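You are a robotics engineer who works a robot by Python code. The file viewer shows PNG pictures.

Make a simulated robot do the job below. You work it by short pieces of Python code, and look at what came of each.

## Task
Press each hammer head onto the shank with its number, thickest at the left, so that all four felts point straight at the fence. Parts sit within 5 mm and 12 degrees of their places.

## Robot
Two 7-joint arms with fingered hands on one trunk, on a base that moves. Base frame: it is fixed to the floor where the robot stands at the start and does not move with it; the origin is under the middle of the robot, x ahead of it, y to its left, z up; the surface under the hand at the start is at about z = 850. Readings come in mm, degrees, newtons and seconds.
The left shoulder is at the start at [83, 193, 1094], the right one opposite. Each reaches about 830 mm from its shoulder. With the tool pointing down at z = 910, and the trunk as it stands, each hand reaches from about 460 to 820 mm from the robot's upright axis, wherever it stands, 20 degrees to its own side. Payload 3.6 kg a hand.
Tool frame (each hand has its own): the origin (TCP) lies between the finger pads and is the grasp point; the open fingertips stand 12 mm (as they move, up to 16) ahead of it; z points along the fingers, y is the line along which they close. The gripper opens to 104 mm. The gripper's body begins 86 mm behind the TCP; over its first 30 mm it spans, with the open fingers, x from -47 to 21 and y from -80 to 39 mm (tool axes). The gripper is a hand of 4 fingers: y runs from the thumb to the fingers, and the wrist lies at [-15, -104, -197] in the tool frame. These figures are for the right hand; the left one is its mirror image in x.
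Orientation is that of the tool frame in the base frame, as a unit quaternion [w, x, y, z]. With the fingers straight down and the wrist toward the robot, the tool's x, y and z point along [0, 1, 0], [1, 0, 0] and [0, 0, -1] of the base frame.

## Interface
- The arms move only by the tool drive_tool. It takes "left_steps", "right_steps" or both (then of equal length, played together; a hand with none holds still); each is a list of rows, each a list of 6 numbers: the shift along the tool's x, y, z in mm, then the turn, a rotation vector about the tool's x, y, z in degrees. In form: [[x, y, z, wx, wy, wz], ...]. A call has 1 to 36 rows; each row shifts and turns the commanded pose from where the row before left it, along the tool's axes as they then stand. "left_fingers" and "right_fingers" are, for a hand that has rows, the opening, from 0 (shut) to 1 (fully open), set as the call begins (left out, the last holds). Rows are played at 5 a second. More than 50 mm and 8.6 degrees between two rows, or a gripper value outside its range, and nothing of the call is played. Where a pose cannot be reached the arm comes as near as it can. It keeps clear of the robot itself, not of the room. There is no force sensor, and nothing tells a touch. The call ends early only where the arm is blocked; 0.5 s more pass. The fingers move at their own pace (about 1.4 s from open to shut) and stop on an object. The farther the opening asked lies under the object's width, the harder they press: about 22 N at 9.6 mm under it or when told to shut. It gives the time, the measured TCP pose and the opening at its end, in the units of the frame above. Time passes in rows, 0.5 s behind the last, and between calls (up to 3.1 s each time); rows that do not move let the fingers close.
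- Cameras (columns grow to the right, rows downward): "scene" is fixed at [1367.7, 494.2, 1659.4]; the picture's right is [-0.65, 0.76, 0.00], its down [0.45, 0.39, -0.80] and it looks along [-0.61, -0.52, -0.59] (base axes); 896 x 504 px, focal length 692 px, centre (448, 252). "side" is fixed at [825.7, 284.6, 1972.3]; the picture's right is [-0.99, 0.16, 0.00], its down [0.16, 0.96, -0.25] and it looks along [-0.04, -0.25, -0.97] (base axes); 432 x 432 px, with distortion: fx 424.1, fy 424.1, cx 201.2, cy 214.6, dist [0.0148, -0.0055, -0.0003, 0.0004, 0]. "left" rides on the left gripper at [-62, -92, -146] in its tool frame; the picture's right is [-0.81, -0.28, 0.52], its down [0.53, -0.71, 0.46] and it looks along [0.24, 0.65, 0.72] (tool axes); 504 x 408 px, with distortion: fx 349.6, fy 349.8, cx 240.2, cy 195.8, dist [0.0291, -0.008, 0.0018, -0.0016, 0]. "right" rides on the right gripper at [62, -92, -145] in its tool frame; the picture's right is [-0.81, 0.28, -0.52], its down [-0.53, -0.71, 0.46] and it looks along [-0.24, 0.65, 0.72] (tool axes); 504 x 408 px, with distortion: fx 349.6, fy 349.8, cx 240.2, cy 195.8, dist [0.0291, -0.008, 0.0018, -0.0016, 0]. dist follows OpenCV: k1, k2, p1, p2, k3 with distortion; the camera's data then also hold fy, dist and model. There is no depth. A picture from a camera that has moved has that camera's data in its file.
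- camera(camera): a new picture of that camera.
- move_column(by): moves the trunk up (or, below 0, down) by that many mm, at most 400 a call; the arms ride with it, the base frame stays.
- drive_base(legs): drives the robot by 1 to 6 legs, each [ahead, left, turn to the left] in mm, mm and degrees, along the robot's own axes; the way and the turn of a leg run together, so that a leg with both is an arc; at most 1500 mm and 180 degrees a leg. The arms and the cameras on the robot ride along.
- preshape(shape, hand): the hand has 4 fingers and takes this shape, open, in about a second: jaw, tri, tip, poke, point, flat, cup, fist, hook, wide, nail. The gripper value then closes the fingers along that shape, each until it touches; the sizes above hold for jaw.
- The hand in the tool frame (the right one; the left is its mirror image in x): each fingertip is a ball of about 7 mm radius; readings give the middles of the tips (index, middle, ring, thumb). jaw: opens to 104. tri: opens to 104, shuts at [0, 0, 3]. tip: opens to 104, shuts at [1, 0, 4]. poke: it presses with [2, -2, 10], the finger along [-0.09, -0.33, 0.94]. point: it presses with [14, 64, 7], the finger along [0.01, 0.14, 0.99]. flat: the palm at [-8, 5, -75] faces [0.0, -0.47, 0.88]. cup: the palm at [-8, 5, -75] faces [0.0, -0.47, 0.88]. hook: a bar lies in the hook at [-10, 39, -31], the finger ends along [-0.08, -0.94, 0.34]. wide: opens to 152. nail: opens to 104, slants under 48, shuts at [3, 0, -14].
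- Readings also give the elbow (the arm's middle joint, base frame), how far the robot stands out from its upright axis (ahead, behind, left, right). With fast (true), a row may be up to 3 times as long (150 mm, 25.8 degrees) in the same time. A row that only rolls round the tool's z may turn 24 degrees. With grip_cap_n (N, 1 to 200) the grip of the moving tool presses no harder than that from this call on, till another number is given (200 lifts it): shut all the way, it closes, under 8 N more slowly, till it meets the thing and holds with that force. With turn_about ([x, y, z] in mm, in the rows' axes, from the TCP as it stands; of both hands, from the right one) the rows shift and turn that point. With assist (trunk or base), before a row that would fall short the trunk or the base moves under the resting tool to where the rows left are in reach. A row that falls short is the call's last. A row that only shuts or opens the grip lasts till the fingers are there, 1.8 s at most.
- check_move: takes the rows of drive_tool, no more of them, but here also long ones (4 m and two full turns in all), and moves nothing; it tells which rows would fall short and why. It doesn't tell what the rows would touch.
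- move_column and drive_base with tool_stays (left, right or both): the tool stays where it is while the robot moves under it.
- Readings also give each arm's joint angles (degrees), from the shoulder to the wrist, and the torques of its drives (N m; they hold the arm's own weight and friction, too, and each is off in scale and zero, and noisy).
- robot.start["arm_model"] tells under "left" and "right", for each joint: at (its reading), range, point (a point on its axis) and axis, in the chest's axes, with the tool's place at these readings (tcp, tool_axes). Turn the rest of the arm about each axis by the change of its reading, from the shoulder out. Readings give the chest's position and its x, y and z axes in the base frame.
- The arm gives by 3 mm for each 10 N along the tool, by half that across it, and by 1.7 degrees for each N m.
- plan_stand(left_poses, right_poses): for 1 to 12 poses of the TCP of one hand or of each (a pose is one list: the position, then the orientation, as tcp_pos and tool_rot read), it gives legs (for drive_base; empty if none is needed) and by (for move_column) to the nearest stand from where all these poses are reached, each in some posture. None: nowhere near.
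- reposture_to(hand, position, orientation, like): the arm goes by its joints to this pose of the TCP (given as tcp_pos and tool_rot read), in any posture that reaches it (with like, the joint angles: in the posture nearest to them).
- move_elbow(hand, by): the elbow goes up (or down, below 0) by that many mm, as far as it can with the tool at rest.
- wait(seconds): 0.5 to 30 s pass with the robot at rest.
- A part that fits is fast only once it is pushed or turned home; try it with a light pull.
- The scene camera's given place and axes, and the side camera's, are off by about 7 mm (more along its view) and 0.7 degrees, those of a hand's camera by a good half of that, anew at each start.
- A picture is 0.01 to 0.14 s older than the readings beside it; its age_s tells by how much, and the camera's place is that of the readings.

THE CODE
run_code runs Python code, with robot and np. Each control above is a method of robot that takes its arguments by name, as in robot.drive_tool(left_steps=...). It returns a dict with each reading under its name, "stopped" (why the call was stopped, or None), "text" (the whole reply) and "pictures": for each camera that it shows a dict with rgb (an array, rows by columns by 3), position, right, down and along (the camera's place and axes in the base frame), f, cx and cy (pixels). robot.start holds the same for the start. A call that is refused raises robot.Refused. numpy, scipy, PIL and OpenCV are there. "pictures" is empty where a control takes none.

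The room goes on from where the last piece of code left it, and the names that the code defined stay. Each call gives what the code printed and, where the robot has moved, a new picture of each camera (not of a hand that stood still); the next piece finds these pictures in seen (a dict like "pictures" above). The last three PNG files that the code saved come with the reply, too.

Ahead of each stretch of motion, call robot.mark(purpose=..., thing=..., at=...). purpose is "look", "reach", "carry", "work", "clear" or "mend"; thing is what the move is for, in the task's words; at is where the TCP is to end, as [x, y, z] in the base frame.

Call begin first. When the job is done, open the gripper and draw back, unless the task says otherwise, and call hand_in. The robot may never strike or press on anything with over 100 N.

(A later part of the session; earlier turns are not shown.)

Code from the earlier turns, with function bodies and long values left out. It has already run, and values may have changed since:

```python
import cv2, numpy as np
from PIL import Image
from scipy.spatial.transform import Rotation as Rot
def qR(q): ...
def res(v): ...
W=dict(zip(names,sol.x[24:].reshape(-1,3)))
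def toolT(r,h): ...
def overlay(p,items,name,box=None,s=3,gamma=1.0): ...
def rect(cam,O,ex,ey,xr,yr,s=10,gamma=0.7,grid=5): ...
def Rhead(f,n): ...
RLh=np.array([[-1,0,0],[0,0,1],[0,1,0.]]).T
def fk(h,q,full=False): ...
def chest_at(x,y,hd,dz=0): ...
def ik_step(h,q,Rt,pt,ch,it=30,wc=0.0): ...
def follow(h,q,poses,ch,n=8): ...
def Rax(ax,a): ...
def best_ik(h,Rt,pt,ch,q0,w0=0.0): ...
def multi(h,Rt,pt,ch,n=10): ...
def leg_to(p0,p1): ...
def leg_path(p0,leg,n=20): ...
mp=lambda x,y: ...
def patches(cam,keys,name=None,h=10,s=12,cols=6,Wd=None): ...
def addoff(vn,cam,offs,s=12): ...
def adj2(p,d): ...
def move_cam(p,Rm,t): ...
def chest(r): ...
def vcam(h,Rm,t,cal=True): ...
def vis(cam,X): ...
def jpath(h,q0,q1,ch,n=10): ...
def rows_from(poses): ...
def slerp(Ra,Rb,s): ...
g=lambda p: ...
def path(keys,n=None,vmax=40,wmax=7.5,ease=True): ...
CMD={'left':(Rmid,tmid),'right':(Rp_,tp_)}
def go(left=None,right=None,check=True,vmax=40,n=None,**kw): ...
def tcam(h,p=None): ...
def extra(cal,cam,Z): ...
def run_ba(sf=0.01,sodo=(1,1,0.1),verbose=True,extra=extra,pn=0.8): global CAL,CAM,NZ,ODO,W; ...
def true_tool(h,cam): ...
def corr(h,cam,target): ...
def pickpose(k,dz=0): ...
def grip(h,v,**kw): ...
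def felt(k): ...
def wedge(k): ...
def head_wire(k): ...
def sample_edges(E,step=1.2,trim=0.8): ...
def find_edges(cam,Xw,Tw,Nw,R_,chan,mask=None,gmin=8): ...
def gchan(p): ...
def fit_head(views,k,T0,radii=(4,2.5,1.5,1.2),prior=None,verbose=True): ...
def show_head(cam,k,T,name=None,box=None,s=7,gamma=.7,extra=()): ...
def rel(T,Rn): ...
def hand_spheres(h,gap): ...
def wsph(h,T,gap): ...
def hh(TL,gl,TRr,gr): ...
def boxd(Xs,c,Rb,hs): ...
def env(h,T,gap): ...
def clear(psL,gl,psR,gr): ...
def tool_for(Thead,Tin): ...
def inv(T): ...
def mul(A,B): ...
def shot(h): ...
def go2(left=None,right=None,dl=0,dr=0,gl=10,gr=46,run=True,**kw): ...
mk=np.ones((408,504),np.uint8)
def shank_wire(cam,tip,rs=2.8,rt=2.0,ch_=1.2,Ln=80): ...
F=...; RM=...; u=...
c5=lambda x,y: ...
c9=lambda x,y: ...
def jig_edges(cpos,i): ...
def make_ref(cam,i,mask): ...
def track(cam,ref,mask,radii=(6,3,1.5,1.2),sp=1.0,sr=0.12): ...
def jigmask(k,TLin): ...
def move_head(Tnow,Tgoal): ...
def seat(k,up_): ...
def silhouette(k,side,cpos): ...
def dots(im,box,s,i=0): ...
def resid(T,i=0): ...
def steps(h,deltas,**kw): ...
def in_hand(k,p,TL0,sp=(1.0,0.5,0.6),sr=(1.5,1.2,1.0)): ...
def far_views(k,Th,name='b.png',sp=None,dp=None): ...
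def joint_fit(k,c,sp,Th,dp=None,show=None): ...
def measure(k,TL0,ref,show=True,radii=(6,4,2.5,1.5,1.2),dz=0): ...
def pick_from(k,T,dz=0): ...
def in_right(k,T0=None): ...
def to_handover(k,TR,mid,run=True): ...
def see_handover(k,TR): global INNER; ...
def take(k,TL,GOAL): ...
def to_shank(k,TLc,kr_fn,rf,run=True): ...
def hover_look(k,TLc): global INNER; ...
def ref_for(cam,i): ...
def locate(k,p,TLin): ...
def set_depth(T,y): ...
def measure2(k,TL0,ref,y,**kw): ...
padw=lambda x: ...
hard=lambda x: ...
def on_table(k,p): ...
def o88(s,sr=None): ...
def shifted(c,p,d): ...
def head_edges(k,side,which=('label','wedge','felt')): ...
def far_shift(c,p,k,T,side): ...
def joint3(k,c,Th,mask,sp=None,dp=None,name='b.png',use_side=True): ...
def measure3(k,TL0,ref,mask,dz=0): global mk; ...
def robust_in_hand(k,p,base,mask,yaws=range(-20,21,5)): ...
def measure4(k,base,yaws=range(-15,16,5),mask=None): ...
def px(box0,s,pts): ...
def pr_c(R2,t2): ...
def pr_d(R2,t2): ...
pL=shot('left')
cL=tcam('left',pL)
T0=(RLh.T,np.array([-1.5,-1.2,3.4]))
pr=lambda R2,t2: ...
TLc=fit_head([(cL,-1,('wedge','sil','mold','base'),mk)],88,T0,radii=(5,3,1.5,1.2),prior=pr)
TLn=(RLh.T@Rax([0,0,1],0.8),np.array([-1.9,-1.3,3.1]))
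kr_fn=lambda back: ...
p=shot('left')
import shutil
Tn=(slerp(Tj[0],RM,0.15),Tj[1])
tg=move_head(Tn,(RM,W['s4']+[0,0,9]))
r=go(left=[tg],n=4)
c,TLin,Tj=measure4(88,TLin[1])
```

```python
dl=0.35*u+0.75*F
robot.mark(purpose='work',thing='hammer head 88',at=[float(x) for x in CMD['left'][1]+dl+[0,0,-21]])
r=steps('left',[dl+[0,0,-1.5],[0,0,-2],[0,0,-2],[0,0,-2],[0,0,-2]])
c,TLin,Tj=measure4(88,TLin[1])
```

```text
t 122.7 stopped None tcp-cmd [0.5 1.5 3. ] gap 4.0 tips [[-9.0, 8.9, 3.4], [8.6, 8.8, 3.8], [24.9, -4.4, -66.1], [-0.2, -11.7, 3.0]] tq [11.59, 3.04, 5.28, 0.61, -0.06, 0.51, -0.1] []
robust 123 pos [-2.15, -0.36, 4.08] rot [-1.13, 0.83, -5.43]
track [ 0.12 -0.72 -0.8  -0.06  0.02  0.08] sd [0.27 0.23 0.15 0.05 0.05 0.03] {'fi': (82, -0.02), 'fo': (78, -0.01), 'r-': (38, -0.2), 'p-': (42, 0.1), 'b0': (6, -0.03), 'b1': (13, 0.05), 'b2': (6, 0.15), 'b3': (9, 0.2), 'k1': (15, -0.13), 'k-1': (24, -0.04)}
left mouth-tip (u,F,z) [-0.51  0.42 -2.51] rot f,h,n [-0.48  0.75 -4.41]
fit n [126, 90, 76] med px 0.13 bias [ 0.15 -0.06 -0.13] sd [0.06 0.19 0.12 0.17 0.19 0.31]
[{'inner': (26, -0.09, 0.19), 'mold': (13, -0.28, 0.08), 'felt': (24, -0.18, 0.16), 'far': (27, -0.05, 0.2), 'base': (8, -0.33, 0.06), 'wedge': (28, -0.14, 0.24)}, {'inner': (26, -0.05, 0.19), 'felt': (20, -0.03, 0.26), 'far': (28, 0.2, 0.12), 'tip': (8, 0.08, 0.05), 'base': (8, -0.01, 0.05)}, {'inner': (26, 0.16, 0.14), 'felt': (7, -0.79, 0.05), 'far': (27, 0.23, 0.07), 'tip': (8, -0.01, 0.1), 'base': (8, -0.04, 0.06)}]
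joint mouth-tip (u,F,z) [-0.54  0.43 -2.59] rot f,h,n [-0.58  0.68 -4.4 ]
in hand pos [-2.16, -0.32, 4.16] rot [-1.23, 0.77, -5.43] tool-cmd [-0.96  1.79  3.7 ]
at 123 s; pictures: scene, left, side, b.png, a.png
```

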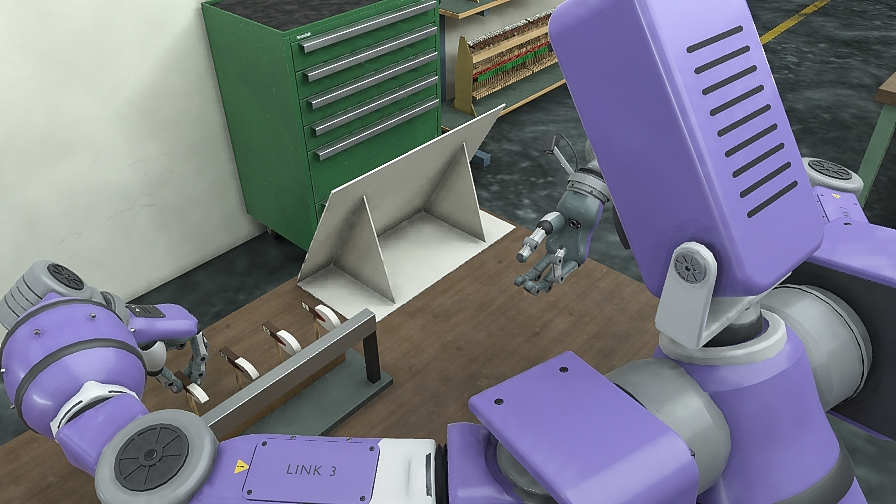

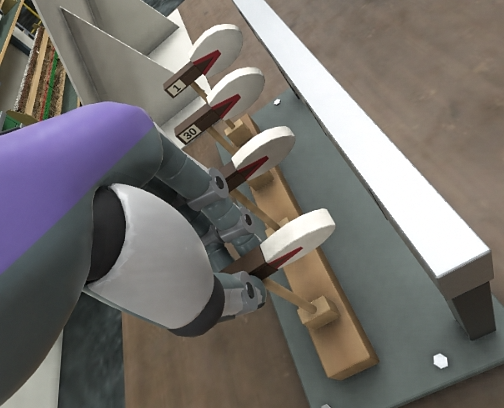

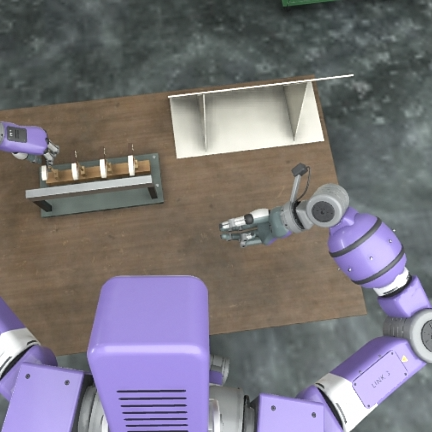

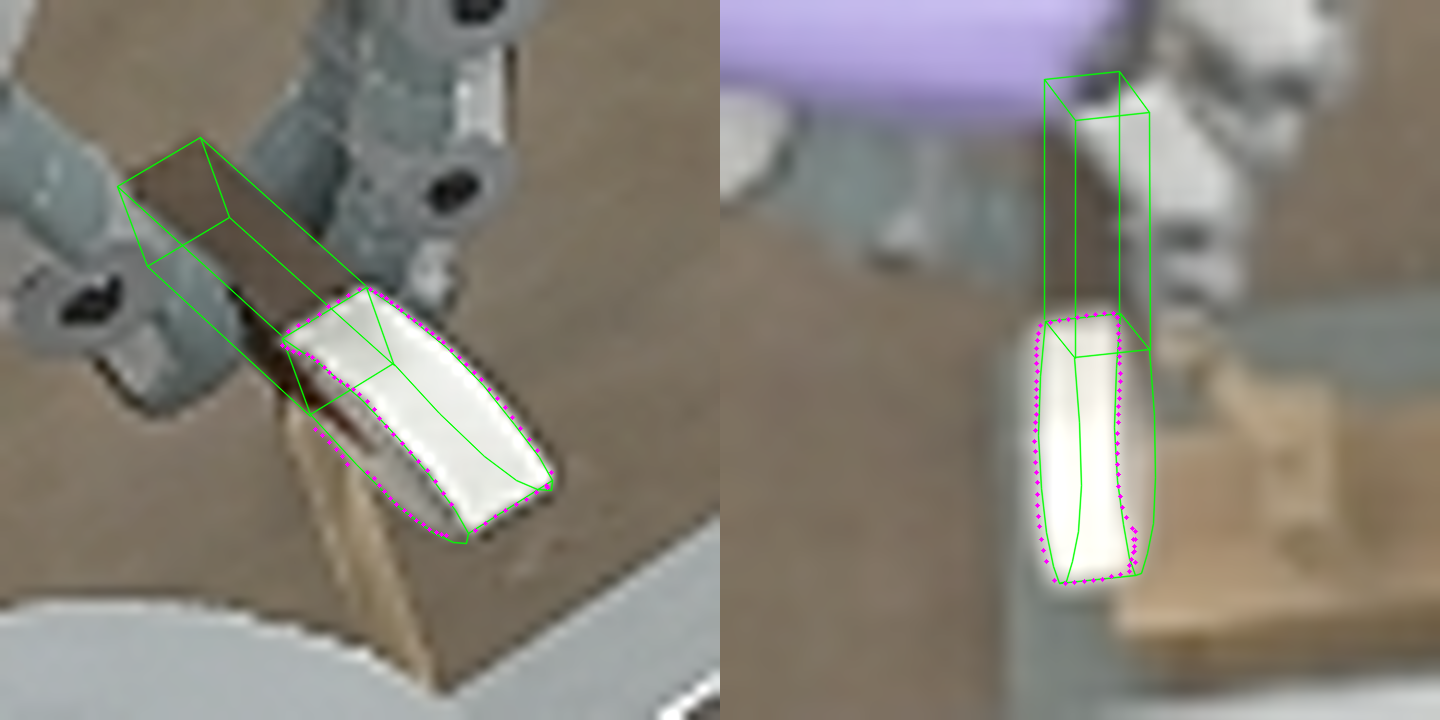

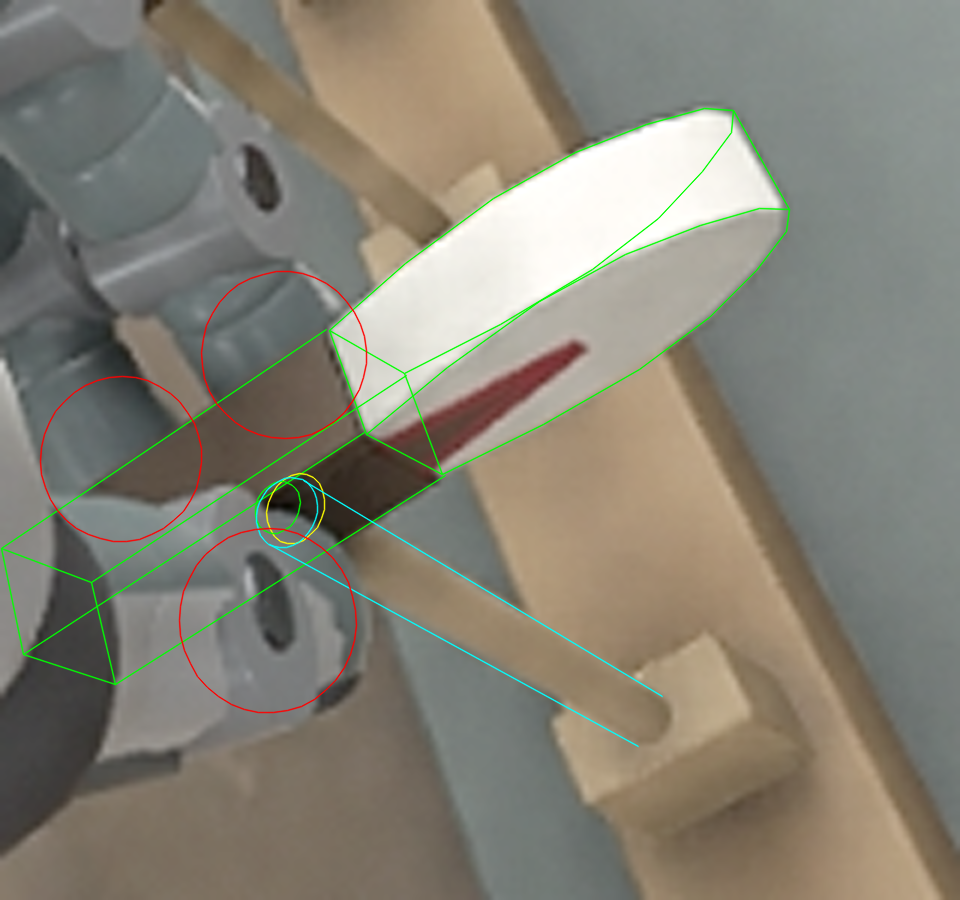

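```python
pv=W['s4']+[0,0,-2]+(CMD['left'][1]-true_tool('left',c)[1])
Rq=Rax(RM[:,2],3.5)
tg=(Rq@CMD['left'][0],pv+Rq@(CMD['left'][1]-pv)+[0,0,-6.0])
print(tg[1]-CMD['left'][1],RM[:,2])
robot.mark(purpose='work',thing='hammer head 88',at=[float(x) for x in tg[1]+[0,0,-6]])
r=go(left=[tg],n=3)
c,TLin,Tj=measure4(88,TLin[1])
```

```text
[ 0.   0.6 -5.9] [-1.  0. -0.]
rows 3 stopped None t 123.8 []
left tcp [1132.9 -164.4  995.6] cmd [1134.7 -165.1  990.6] rot err [-0.2 -0.2  0.1] gap 3.9 q [107.  63. -74.  61. 118. -82. -80.]
   tips [[-9.1, 7.2, 4.2], [8.6, 8.8, 3.8], [24.9, -4.4, -66.1], [0.2, -10.7, 2.4]]
robust 122 pos [-1.87, -0.77, 2.75] rot [-2.01, 0.95, -5.19]
track [ 0.98 -1.13 -1.28 -0.09 -0.07  0.32] sd [0.28 0.25 0.17 0.06 0.05 0.04] {'fi': (79, 0.0), 'fo': (72, -0.03), 'r-': (38, -0.33), 'p-': (45, 0.18), 'b0': (6, -0.04), 'b1': (13, -0.07), 'b2': (6, 0.06), 'b3': (9, 0.15), 'k1': (20, -0.17), 'k-1': (24, 0.0)}
left mouth-tip (u,F,z) [-0.3   0.34 -4.27] rot f,h,n [-1.41  0.73 -0.48]
fit n [128, 92, 85] med px 0.16 bias [ 0.18 -0.08 -0.21] sd [0.07 0.2  0.12 0.17 0.21 0.34]
[{'inner': (26, -0.1, 0.19), 'mold': (13, -0.35, 0.09), 'felt': (26, -0.19, 0.23), 'far': (27, -0.13, 0.18), 'base': (8, -0.37, 0.08), 'wedge': (28, -0.13, 0.24)}, {'inner': (26, -0.02, 0.22), 'felt': (22, 0.0, 0.21), 'far': (28, 0.2, 0.17), 'tip': (8, 0.0, 0.06), 'base': (8, -0.08, 0.05)}, {'inner': (26, 0.55, 0.37), 'felt': (16, -0.64, 0.21), 'far': (27, 0.33, 0.07), 'tip': (8, -0.04, 0.09), 'base': (8, 0.05, 0.07)}]
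joint mouth-tip (u,F,z) [-0.53  0.41 -4.74] rot f,h,n [-1.59  1.22 -1.44]
in hand pos [-1.89, -0.52, 3.23] rot [-2.17, 1.44, -6.15] tool-cmd [-1.26  1.96  6.63]
at 124 s; pictures: scene, left, side, b.png, a.png
```

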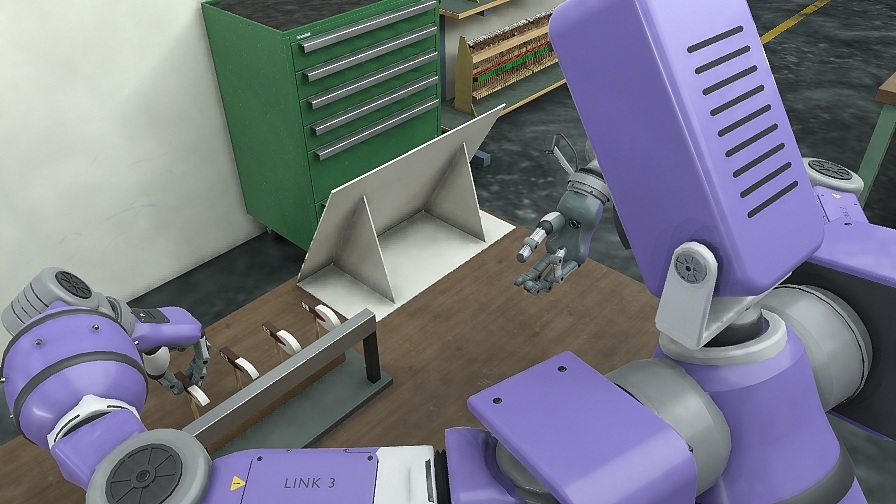

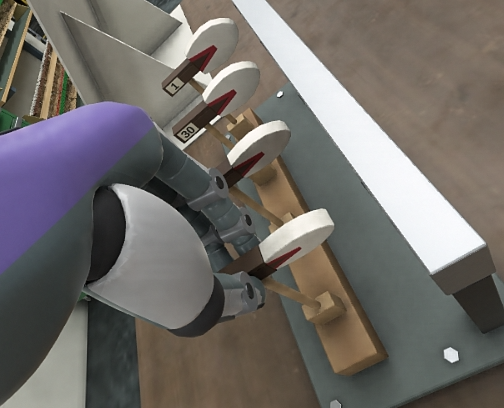

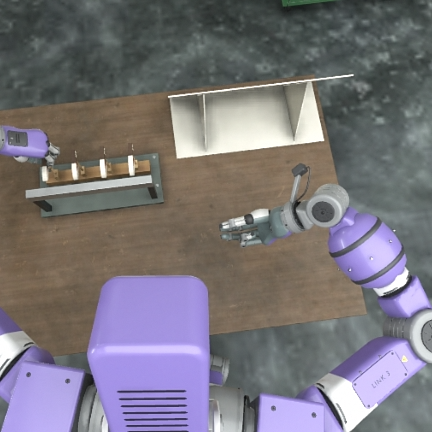

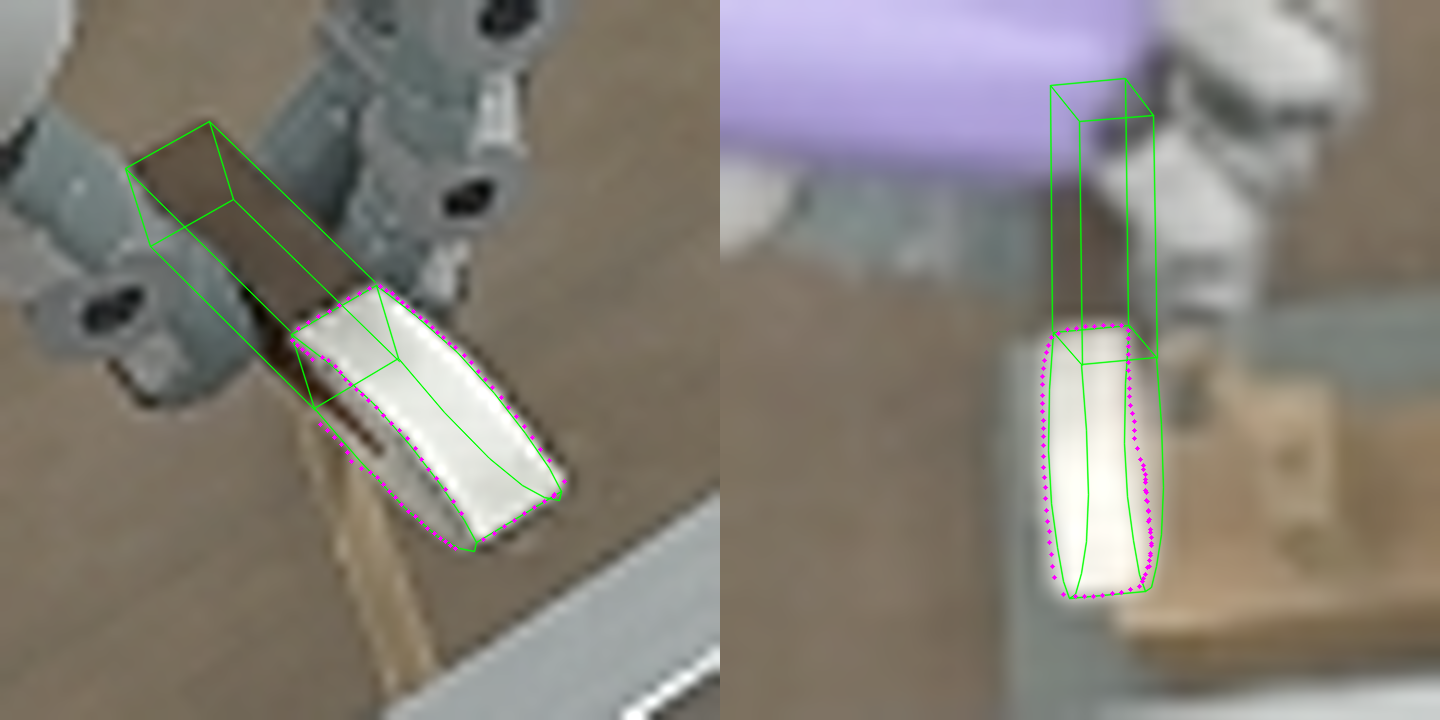

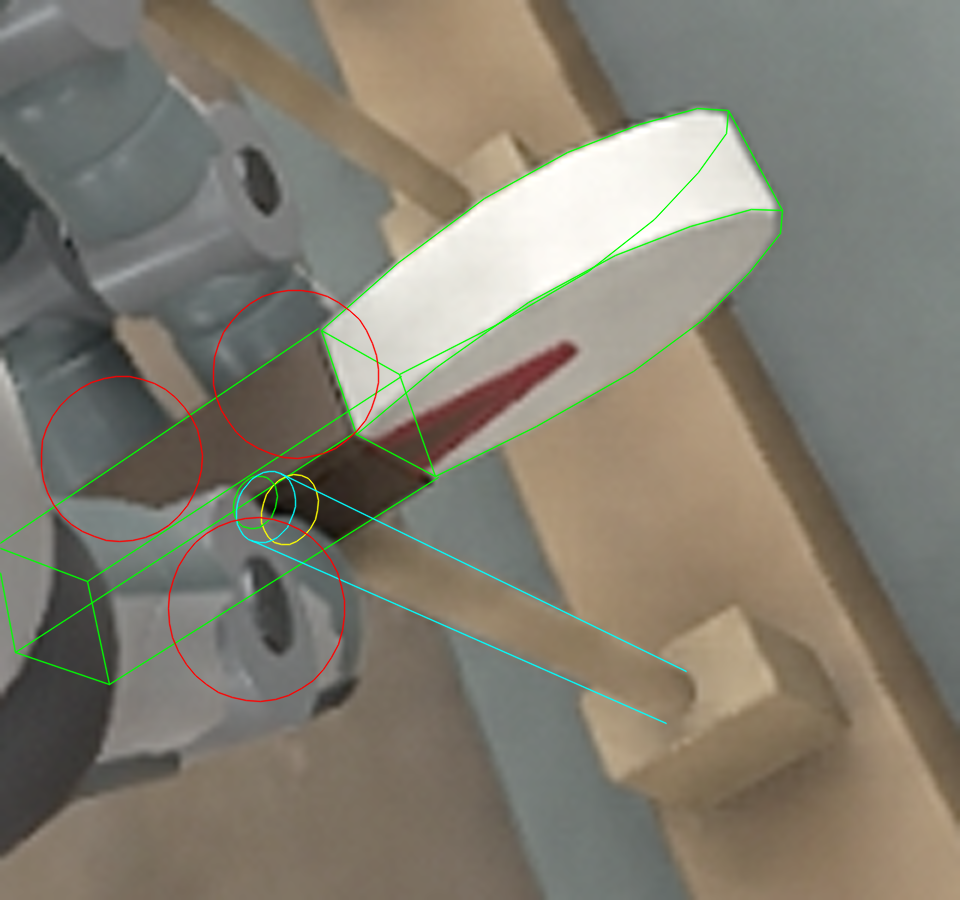

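```python
robot.mark(purpose='work',thing='hammer head 88',at=[float(x) for x in CMD['left'][1]+[0,0,-7.8]])
r=steps('left',[[0,0,-2.6]]*3)
c,TLin,Tj=measure4(88,TLin[1])
```

```text
t 124.6 stopped None tcp-cmd [-0.9  1.5  7.5] gap 4.3 tips [[-9.1, 7.2, 4.2], [7.7, 8.7, 2.9], [24.9, -4.4, -66.1], [0.2, -10.7, 2.4]] tq [5.71, 1.36, 2.25, 0.2, -0.83, 0.18, -0.08] []
robust 114 pos [-1.59, -0.92, 2.18] rot [-1.55, 2.54, -4.68]
track [-0.57 -0.87 -1.03 -0.06 -0.16  0.2 ] sd [0.33 0.28 0.17 0.07 0.07 0.04] {'fi': (81, 0.04), 'fo': (68, -0.01), 'r-': (33, -0.48), 'p-': (37, 0.26), 'b0': (6, -0.02), 'b1': (13, 0.11), 'b2': (6, 0.15), 'b3': (9, 0.38), 'k1': (16, -0.16), 'k-1': (20, -0.07)}
left mouth-tip (u,F,z) [-0.27  0.24 -8.68] rot f,h,n [-1.09  2.31  0.06]
fit n [118, 88, 78] med px 0.16 bias [ 0.15 -0.15 -0.17] sd [0.07 0.23 0.14 0.18 0.21 0.36]
[{'inner': (25, -0.1, 0.27), 'mold': (10, -0.25, 0.11), 'felt': (21, -0.24, 0.2), 'far': (26, -0.1, 0.22), 'base': (8, -0.2, 0.11), 'wedge': (28, -0.08, 0.22)}, {'inner': (26, 0.18, 0.19), 'felt': (18, 0.23, 0.18), 'far': (28, 0.17, 0.15), 'tip': (8, 0.16, 0.08), 'base': (8, -0.44, 0.11)}, {'inner': (20, 0.54, 0.24), 'felt': (15, -0.42, 0.09), 'far': (27, 0.24, 0.1), 'tip': (8, 0.05, 0.1), 'base': (8, -0.1, 0.08)}]
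joint mouth-tip (u,F,z) [-0.03  0.42 -8.32] rot f,h,n [-1.09  2.2   0.18]
in hand pos [-1.76, -1.16, 1.79] rot [-1.56, 2.43, -4.56] tool-cmd [-1.36  2.15  9.42]
at 125 s; pictures: scene, left, side, b.png, a.png
```

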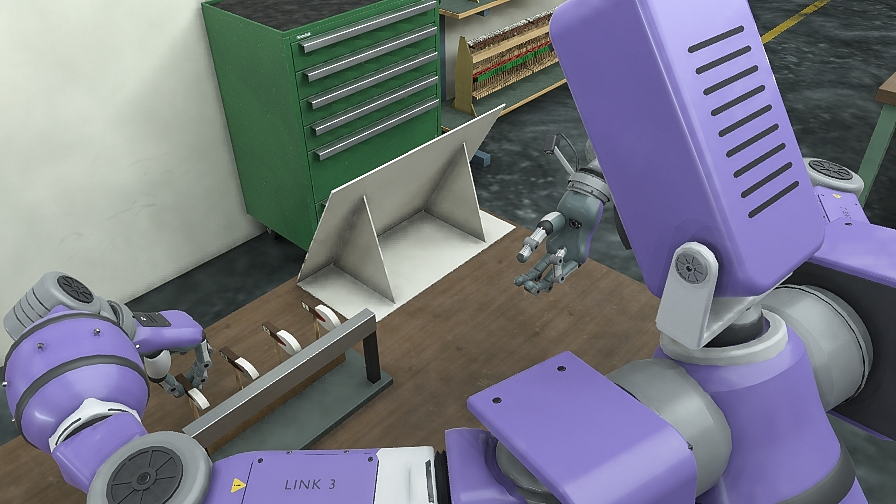

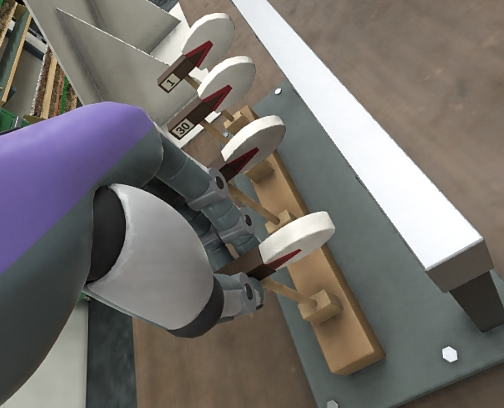

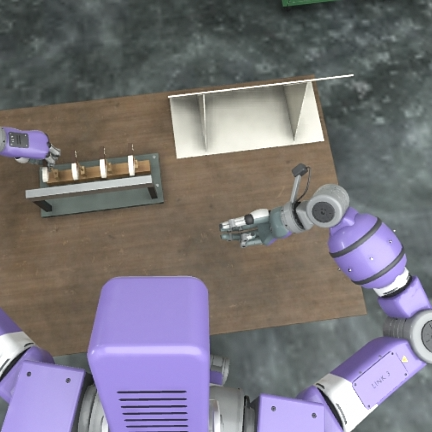

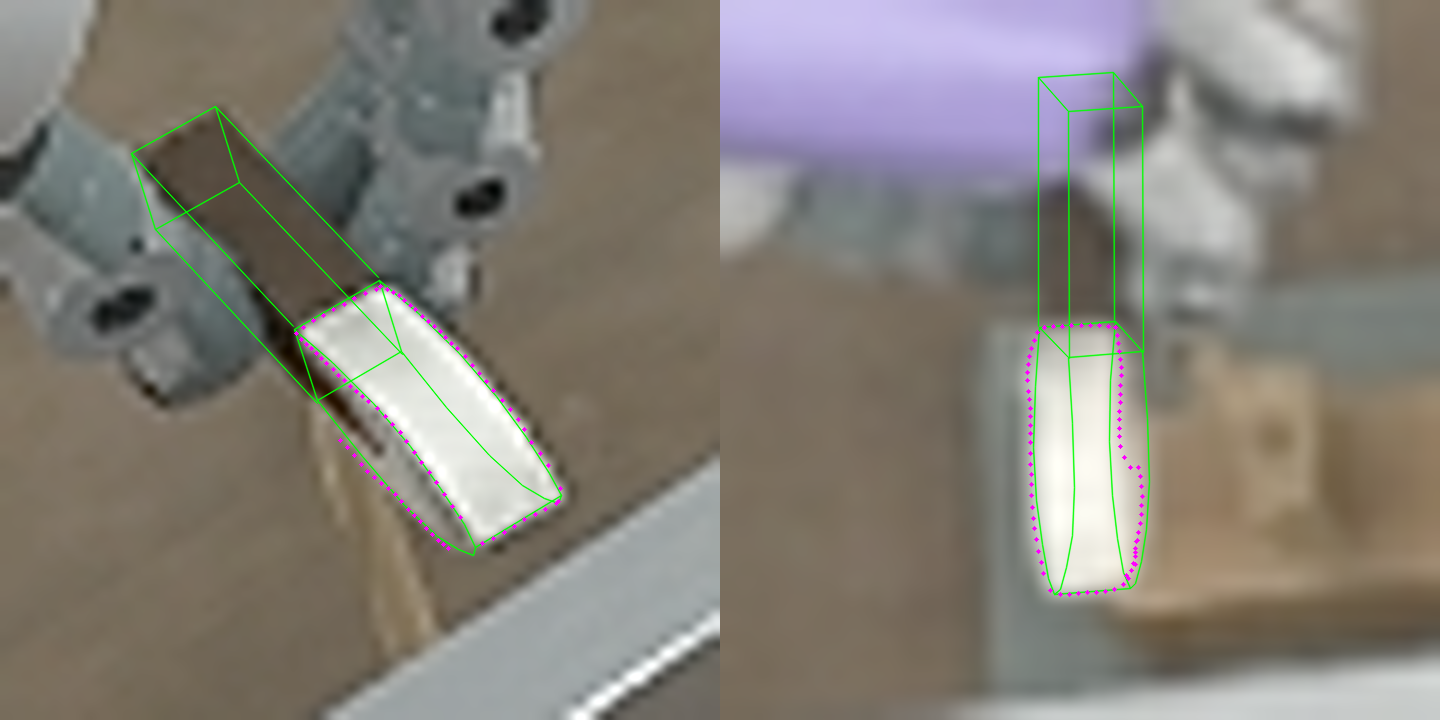

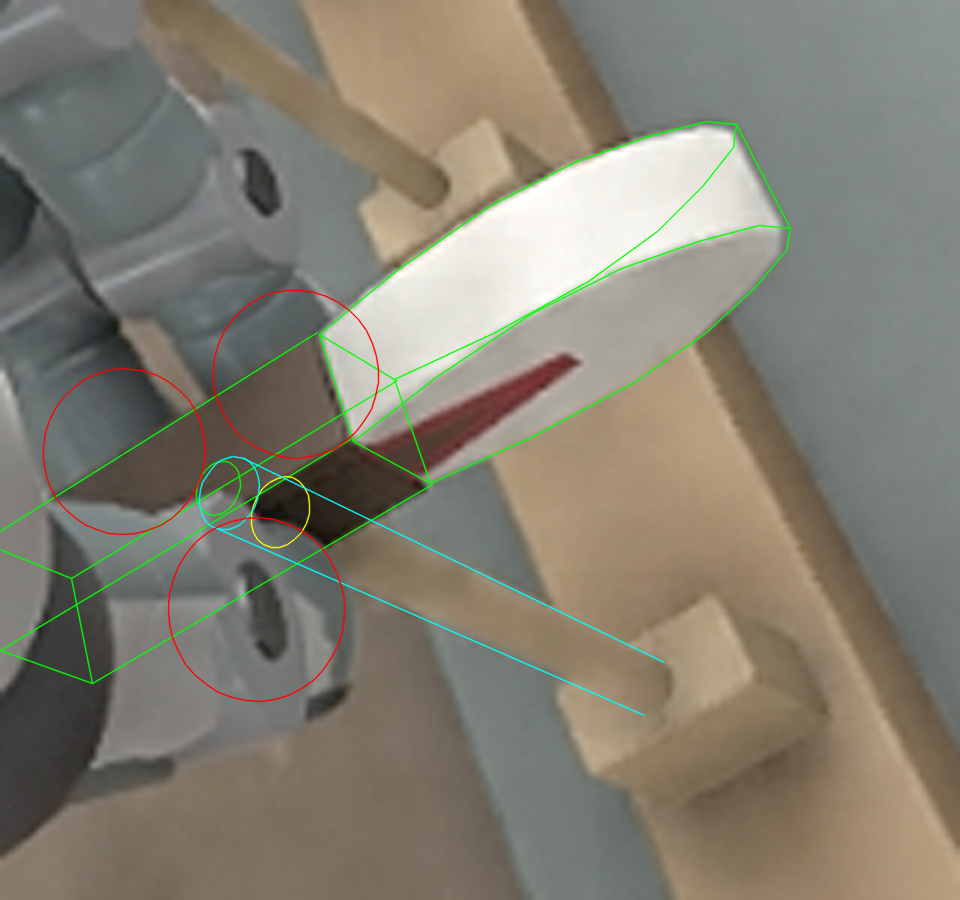

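```python
robot.mark(purpose='work',thing='hammer head 88',at=[float(x) for x in CMD['left'][1]+[0,0,12]])
r=steps('left',[[0,0,4],[0,0,4],[0,0,4]])
c,TLin,Tj=measure4(88,TLin[1]+[0,0,2])
```

```text
t 125.4 stopped None tcp-cmd [-0.5 -0.5 -2. ] gap 4.2 tips [[-9.0, 9.0, 3.8], [8.4, 9.5, 4.6], [24.9, -4.4, -66.1], [0.2, -10.7, 2.4]] tq [14.99, 3.07, 8.11, -0.12, 0.26, 0.39, 0.05] []
robust 119 pos [-1.94, -1.02, 3.42] rot [-0.53, 2.47, -1.87]
track [-0.19 -1.35 -0.65 -0.12 -0.03  0.11] sd [0.26 0.25 0.16 0.06 0.05 0.04] {'fi': (82, 0.02), 'fo': (69, -0.02), 'r-': (35, -0.42), 'p-': (44, 0.16), 'b0': (6, 0.01), 'b1': (13, 0.12), 'b2': (6, 0.12), 'b3': (8, 0.3), 'k1': (15, -0.19), 'k-1': (21, -0.02)}
left mouth-tip (u,F,z) [ 0.21  0.13 -7.91] rot f,h,n [-0.35  2.38  2.54]
fit n [122, 90, 78] med px 0.16 bias [ 0.13 -0.17 -0.15] sd [0.07 0.24 0.14 0.18 0.22 0.39]
[{'inner': (25, -0.05, 0.23), 'mold': (11, -0.28, 0.11), 'felt': (23, -0.24, 0.19), 'far': (27, -0.1, 0.21), 'base': (8, -0.18, 0.09), 'wedge': (28, -0.04, 0.21)}, {'inner': (26, 0.09, 0.26), 'felt': (20, 0.41, 0.36), 'far': (28, 0.24, 0.13), 'tip': (8, 0.18, 0.1), 'base': (8, -0.35, 0.03)}, {'inner': (18, 0.68, 0.28), 'felt': (17, -0.42, 0.12), 'far': (27, 0.25, 0.11), 'tip': (8, 0.04, 0.2), 'base': (8, -0.07, 0.03)}]
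joint mouth-tip (u,F,z) [-0.17  0.37 -8.72] rot f,h,n [-0.65  3.24  0.91]
in hand pos [-2.07, -0.61, 4.22] rot [-0.81, 3.34, -3.51] tool-cmd [-0.91  2.03 -0.56]
at 125 s; pictures: scene, side, b.png, a.png
```

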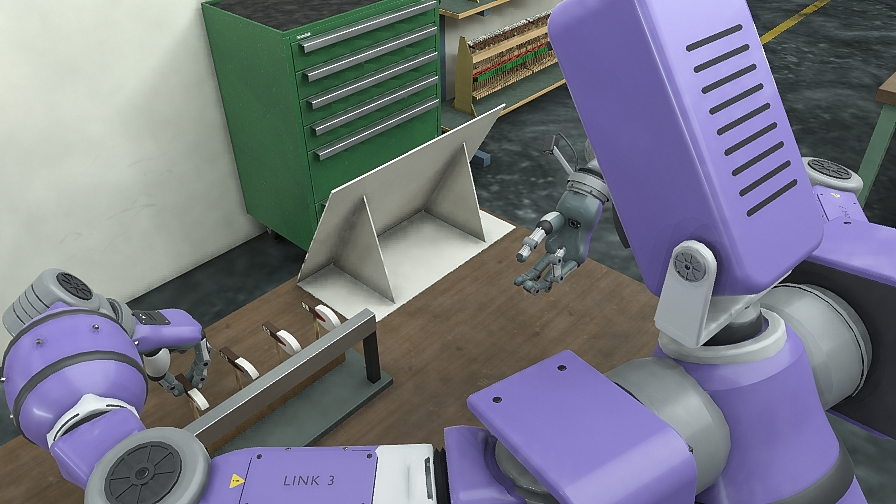

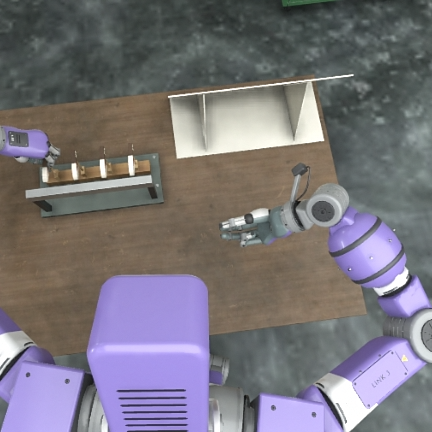

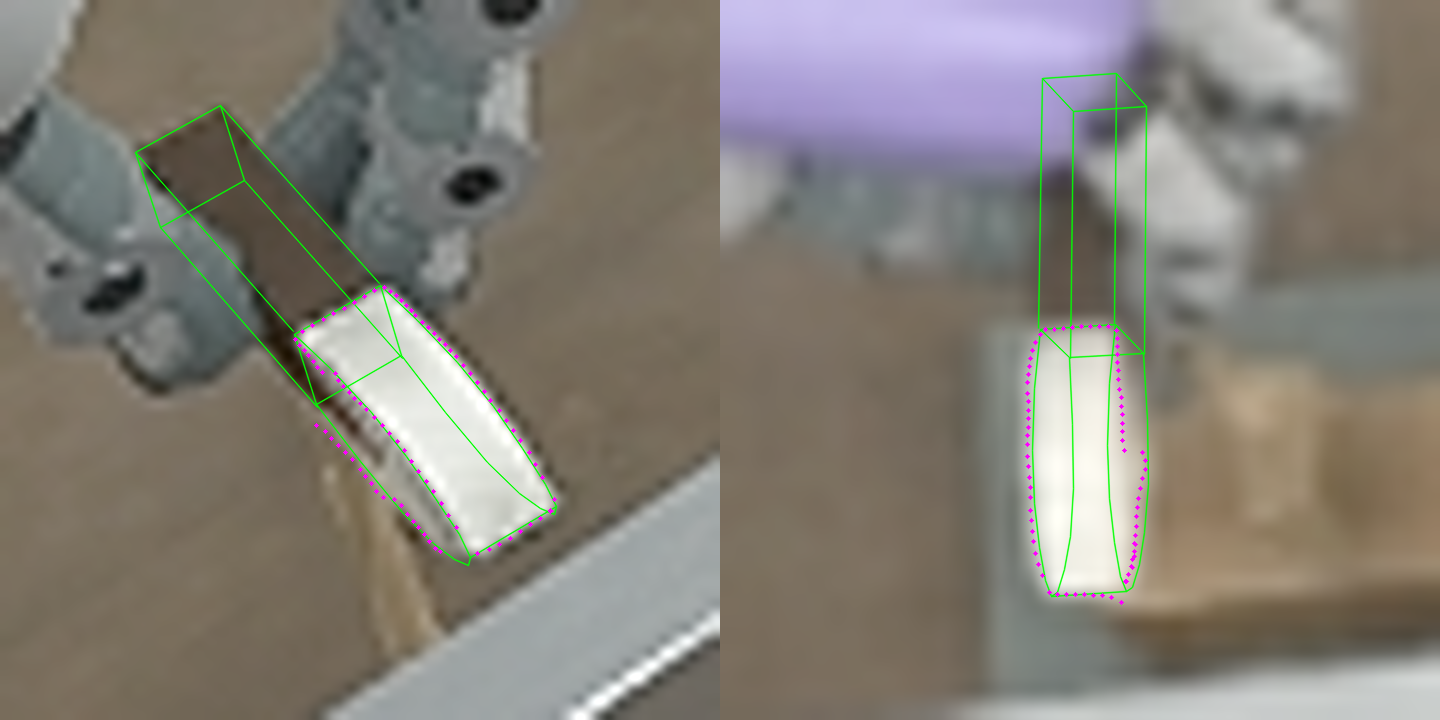

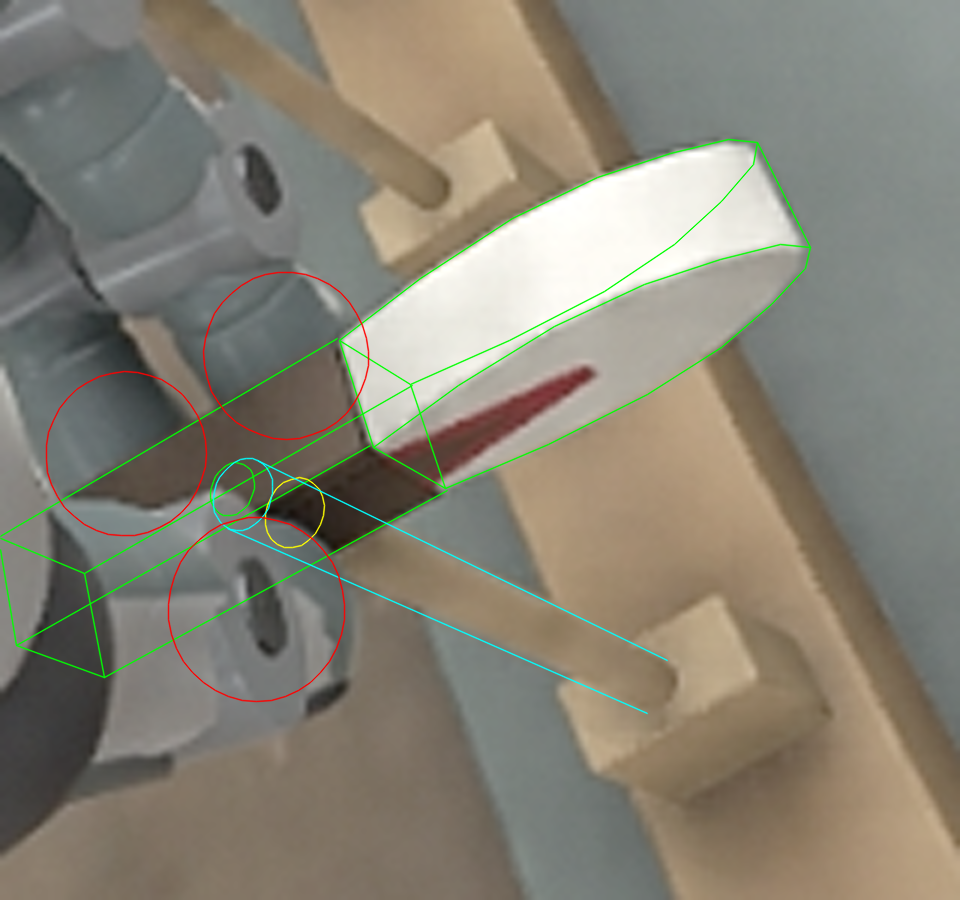

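```python
pv=W['s4']+(CMD['left'][1]-true_tool('left',c)[1])*[1,1,0]
Rq=Rax(RM[:,1],-4.0)
tg=(Rq@CMD['left'][0],pv+Rq@(CMD['left'][1]-pv)+[0,0,-4.5])
print(tg[1]-CMD['left'][1],RM[:,1])
robot.mark(purpose='work',thing='hammer head 88',at=[float(x) for x in tg[1]])
r=go(left=[tg],n=3)
c,TLin,Tj=measure4(88,TLin[1]+[0,0,-1])
```

```text
[ 0.1 -0.1 -4.5] [ 0. -0. -1.]
rows 3 stopped None t 126.3 []
left tcp [1134.2 -165.3  991.7] cmd [1134.8 -165.2  990.3] rot err [-0.1  0.  -0.2] gap 4.3 q [107.  65. -75.  63. 118. -79. -76.]
   tips [[-10.0, 7.9, 4.2], [8.4, 9.5, 4.6], [24.9, -4.4, -66.1], [0.2, -10.7, 2.4]]
robust 119 pos [-1.96, -0.99, 2.84] rot [-1.07, 4.98, -2.7]
track [ 0.01 -0.42 -0.83 -0.17 -0.21  0.13] sd [0.29 0.3  0.17 0.07 0.06 0.04] {'fi': (76, 0.04), 'fo': (65, -0.03), 'r-': (33, -0.44), 'p-': (38, 0.22), 'b0': (6, -0.01), 'b1': (11, -0.05), 'b2': (6, 0.23), 'b3': (8, 0.21), 'k1': (17, -0.11), 'k-1': (21, 0.01)}
left mouth-tip (u,F,z) [ 0.21  0.32 -8.01] rot f,h,n [-0.87  1.39  1.73]
fit n [123, 91, 79] med px 0.14 bias [ 0.14 -0.08 -0.22] sd [0.07 0.24 0.13 0.18 0.21 0.39]
[{'inner': (26, -0.05, 0.21), 'mold': (12, -0.33, 0.15), 'felt': (22, -0.26, 0.23), 'far': (27, -0.07, 0.24), 'base': (8, -0.26, 0.08), 'wedge': (28, -0.11, 0.23)}, {'inner': (23, 0.02, 0.32), 'felt': (24, 0.04, 0.26), 'far': (28, 0.18, 0.16), 'tip': (8, 0.05, 0.08), 'base': (8, -0.31, 0.07)}, {'inner': (21, 0.35, 0.22), 'felt': (15, -0.44, 0.09), 'far': (27, 0.31, 0.13), 'tip': (8, 0.05, 0.36), 'base': (8, -0.07, 0.03)}]
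joint mouth-tip (u,F,z) [-0.03  0.35 -8.57] rot f,h,n [-1.12  1.68  1.01]
in hand pos [-1.97, -0.73, 3.41] rot [-1.34, 5.28, -3.42] tool-cmd [-0.92  2.08  3.27]
at 126 s; pictures: scene, left, side, b.png, a.png
```

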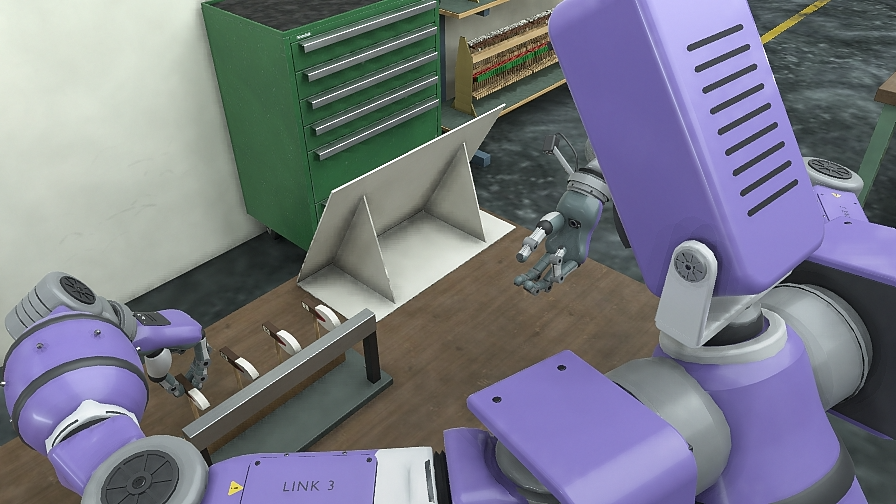

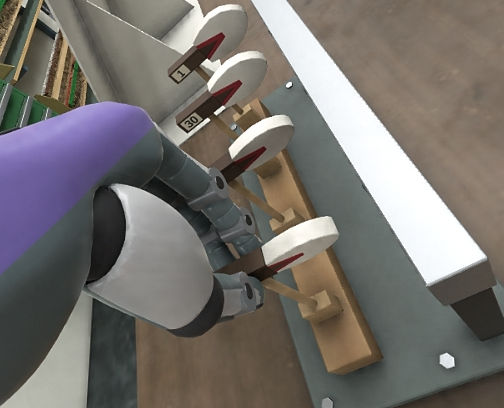

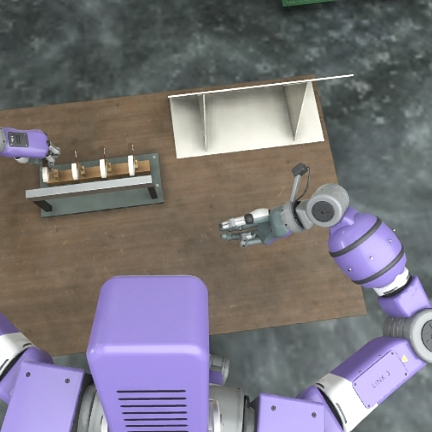

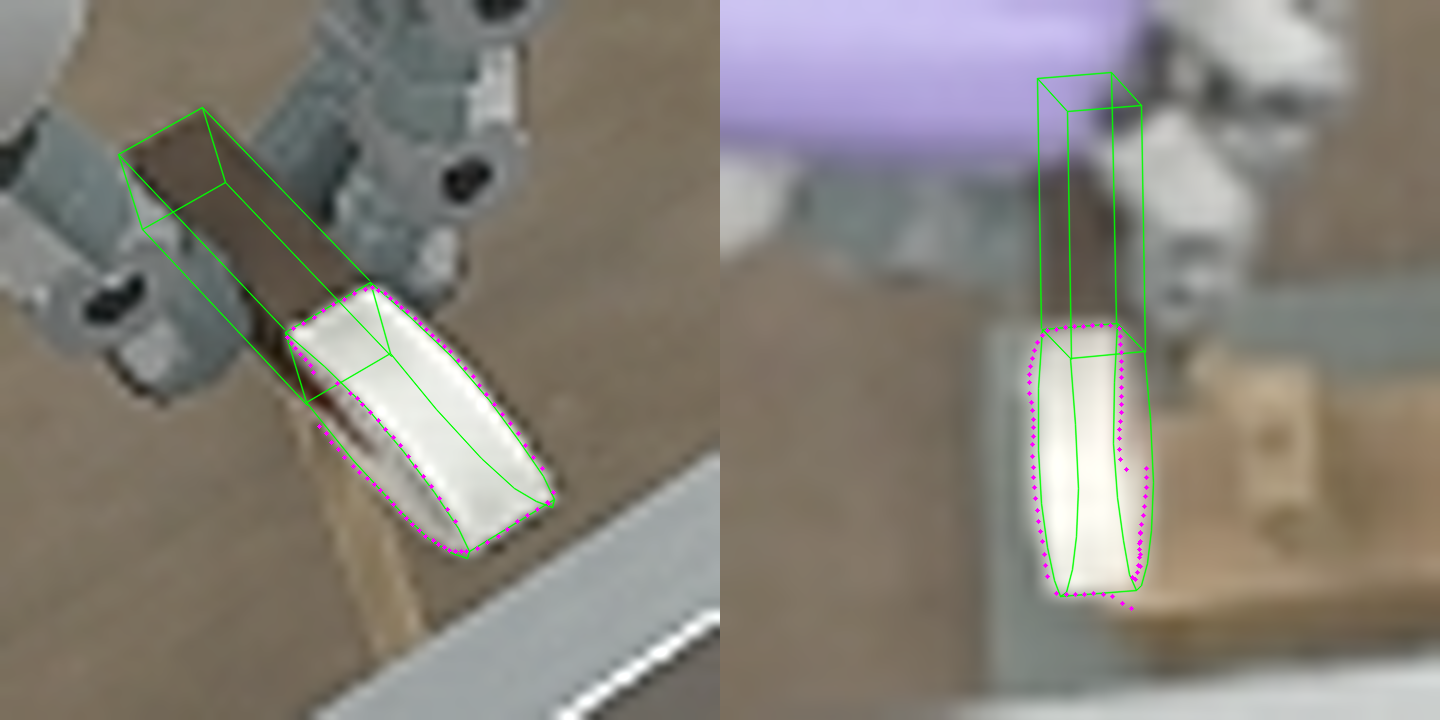

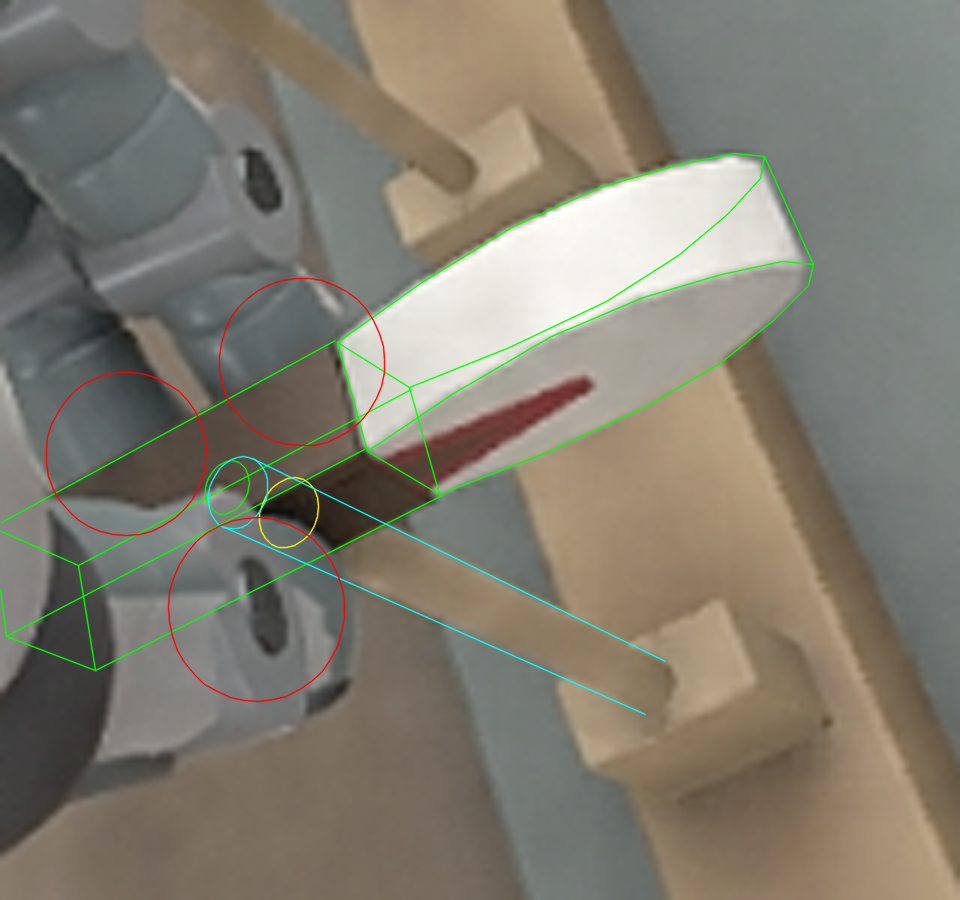

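```python
t0=CMD['left'][1].copy(); R0_=CMD['left'][0]
robot.mark(purpose='clear',thing='hammer head 88',at=[float(x) for x in t0+[0,0,105]+10*F])
r=steps('left',[[0,0,1],[0,0,1],[0,0,12],[0,0,26],np.array([0,0,34.])+4*F,np.array([0,0,22.])+4*F,np.array([0,0,9.])+2*F],left_fingers=0.33)
p=shot('left'); sp=shot('scene'); dp=shot('side')
Image.fromarray(p['rgb']).resize((1260,1020),Image.LANCZOS).save('a.png')
Image.fromarray(sp['rgb'][280:450,140:410]).resize((1350,850),Image.LANCZOS).save('b.png')
Image.fromarray(dp['rgb'][125:225,15:175]).resize((1280,800),Image.LANCZOS).save('c.png')
```

```text
t 128.4 stopped None tcp-cmd [-1.9 -0.5 -0.7] gap 33.2 tips [[-8.4, 23.5, 3.6], [9.0, 23.8, 4.7], [25.3, -7.4, -54.7], [1.1, -25.4, 3.1]] tq [12.64, -0.31, 6.82, 1.22, 0.5, 0.09, 0.26] []
at 128 s; pictures: scene, left, side, a.png, b.png, c.png
```

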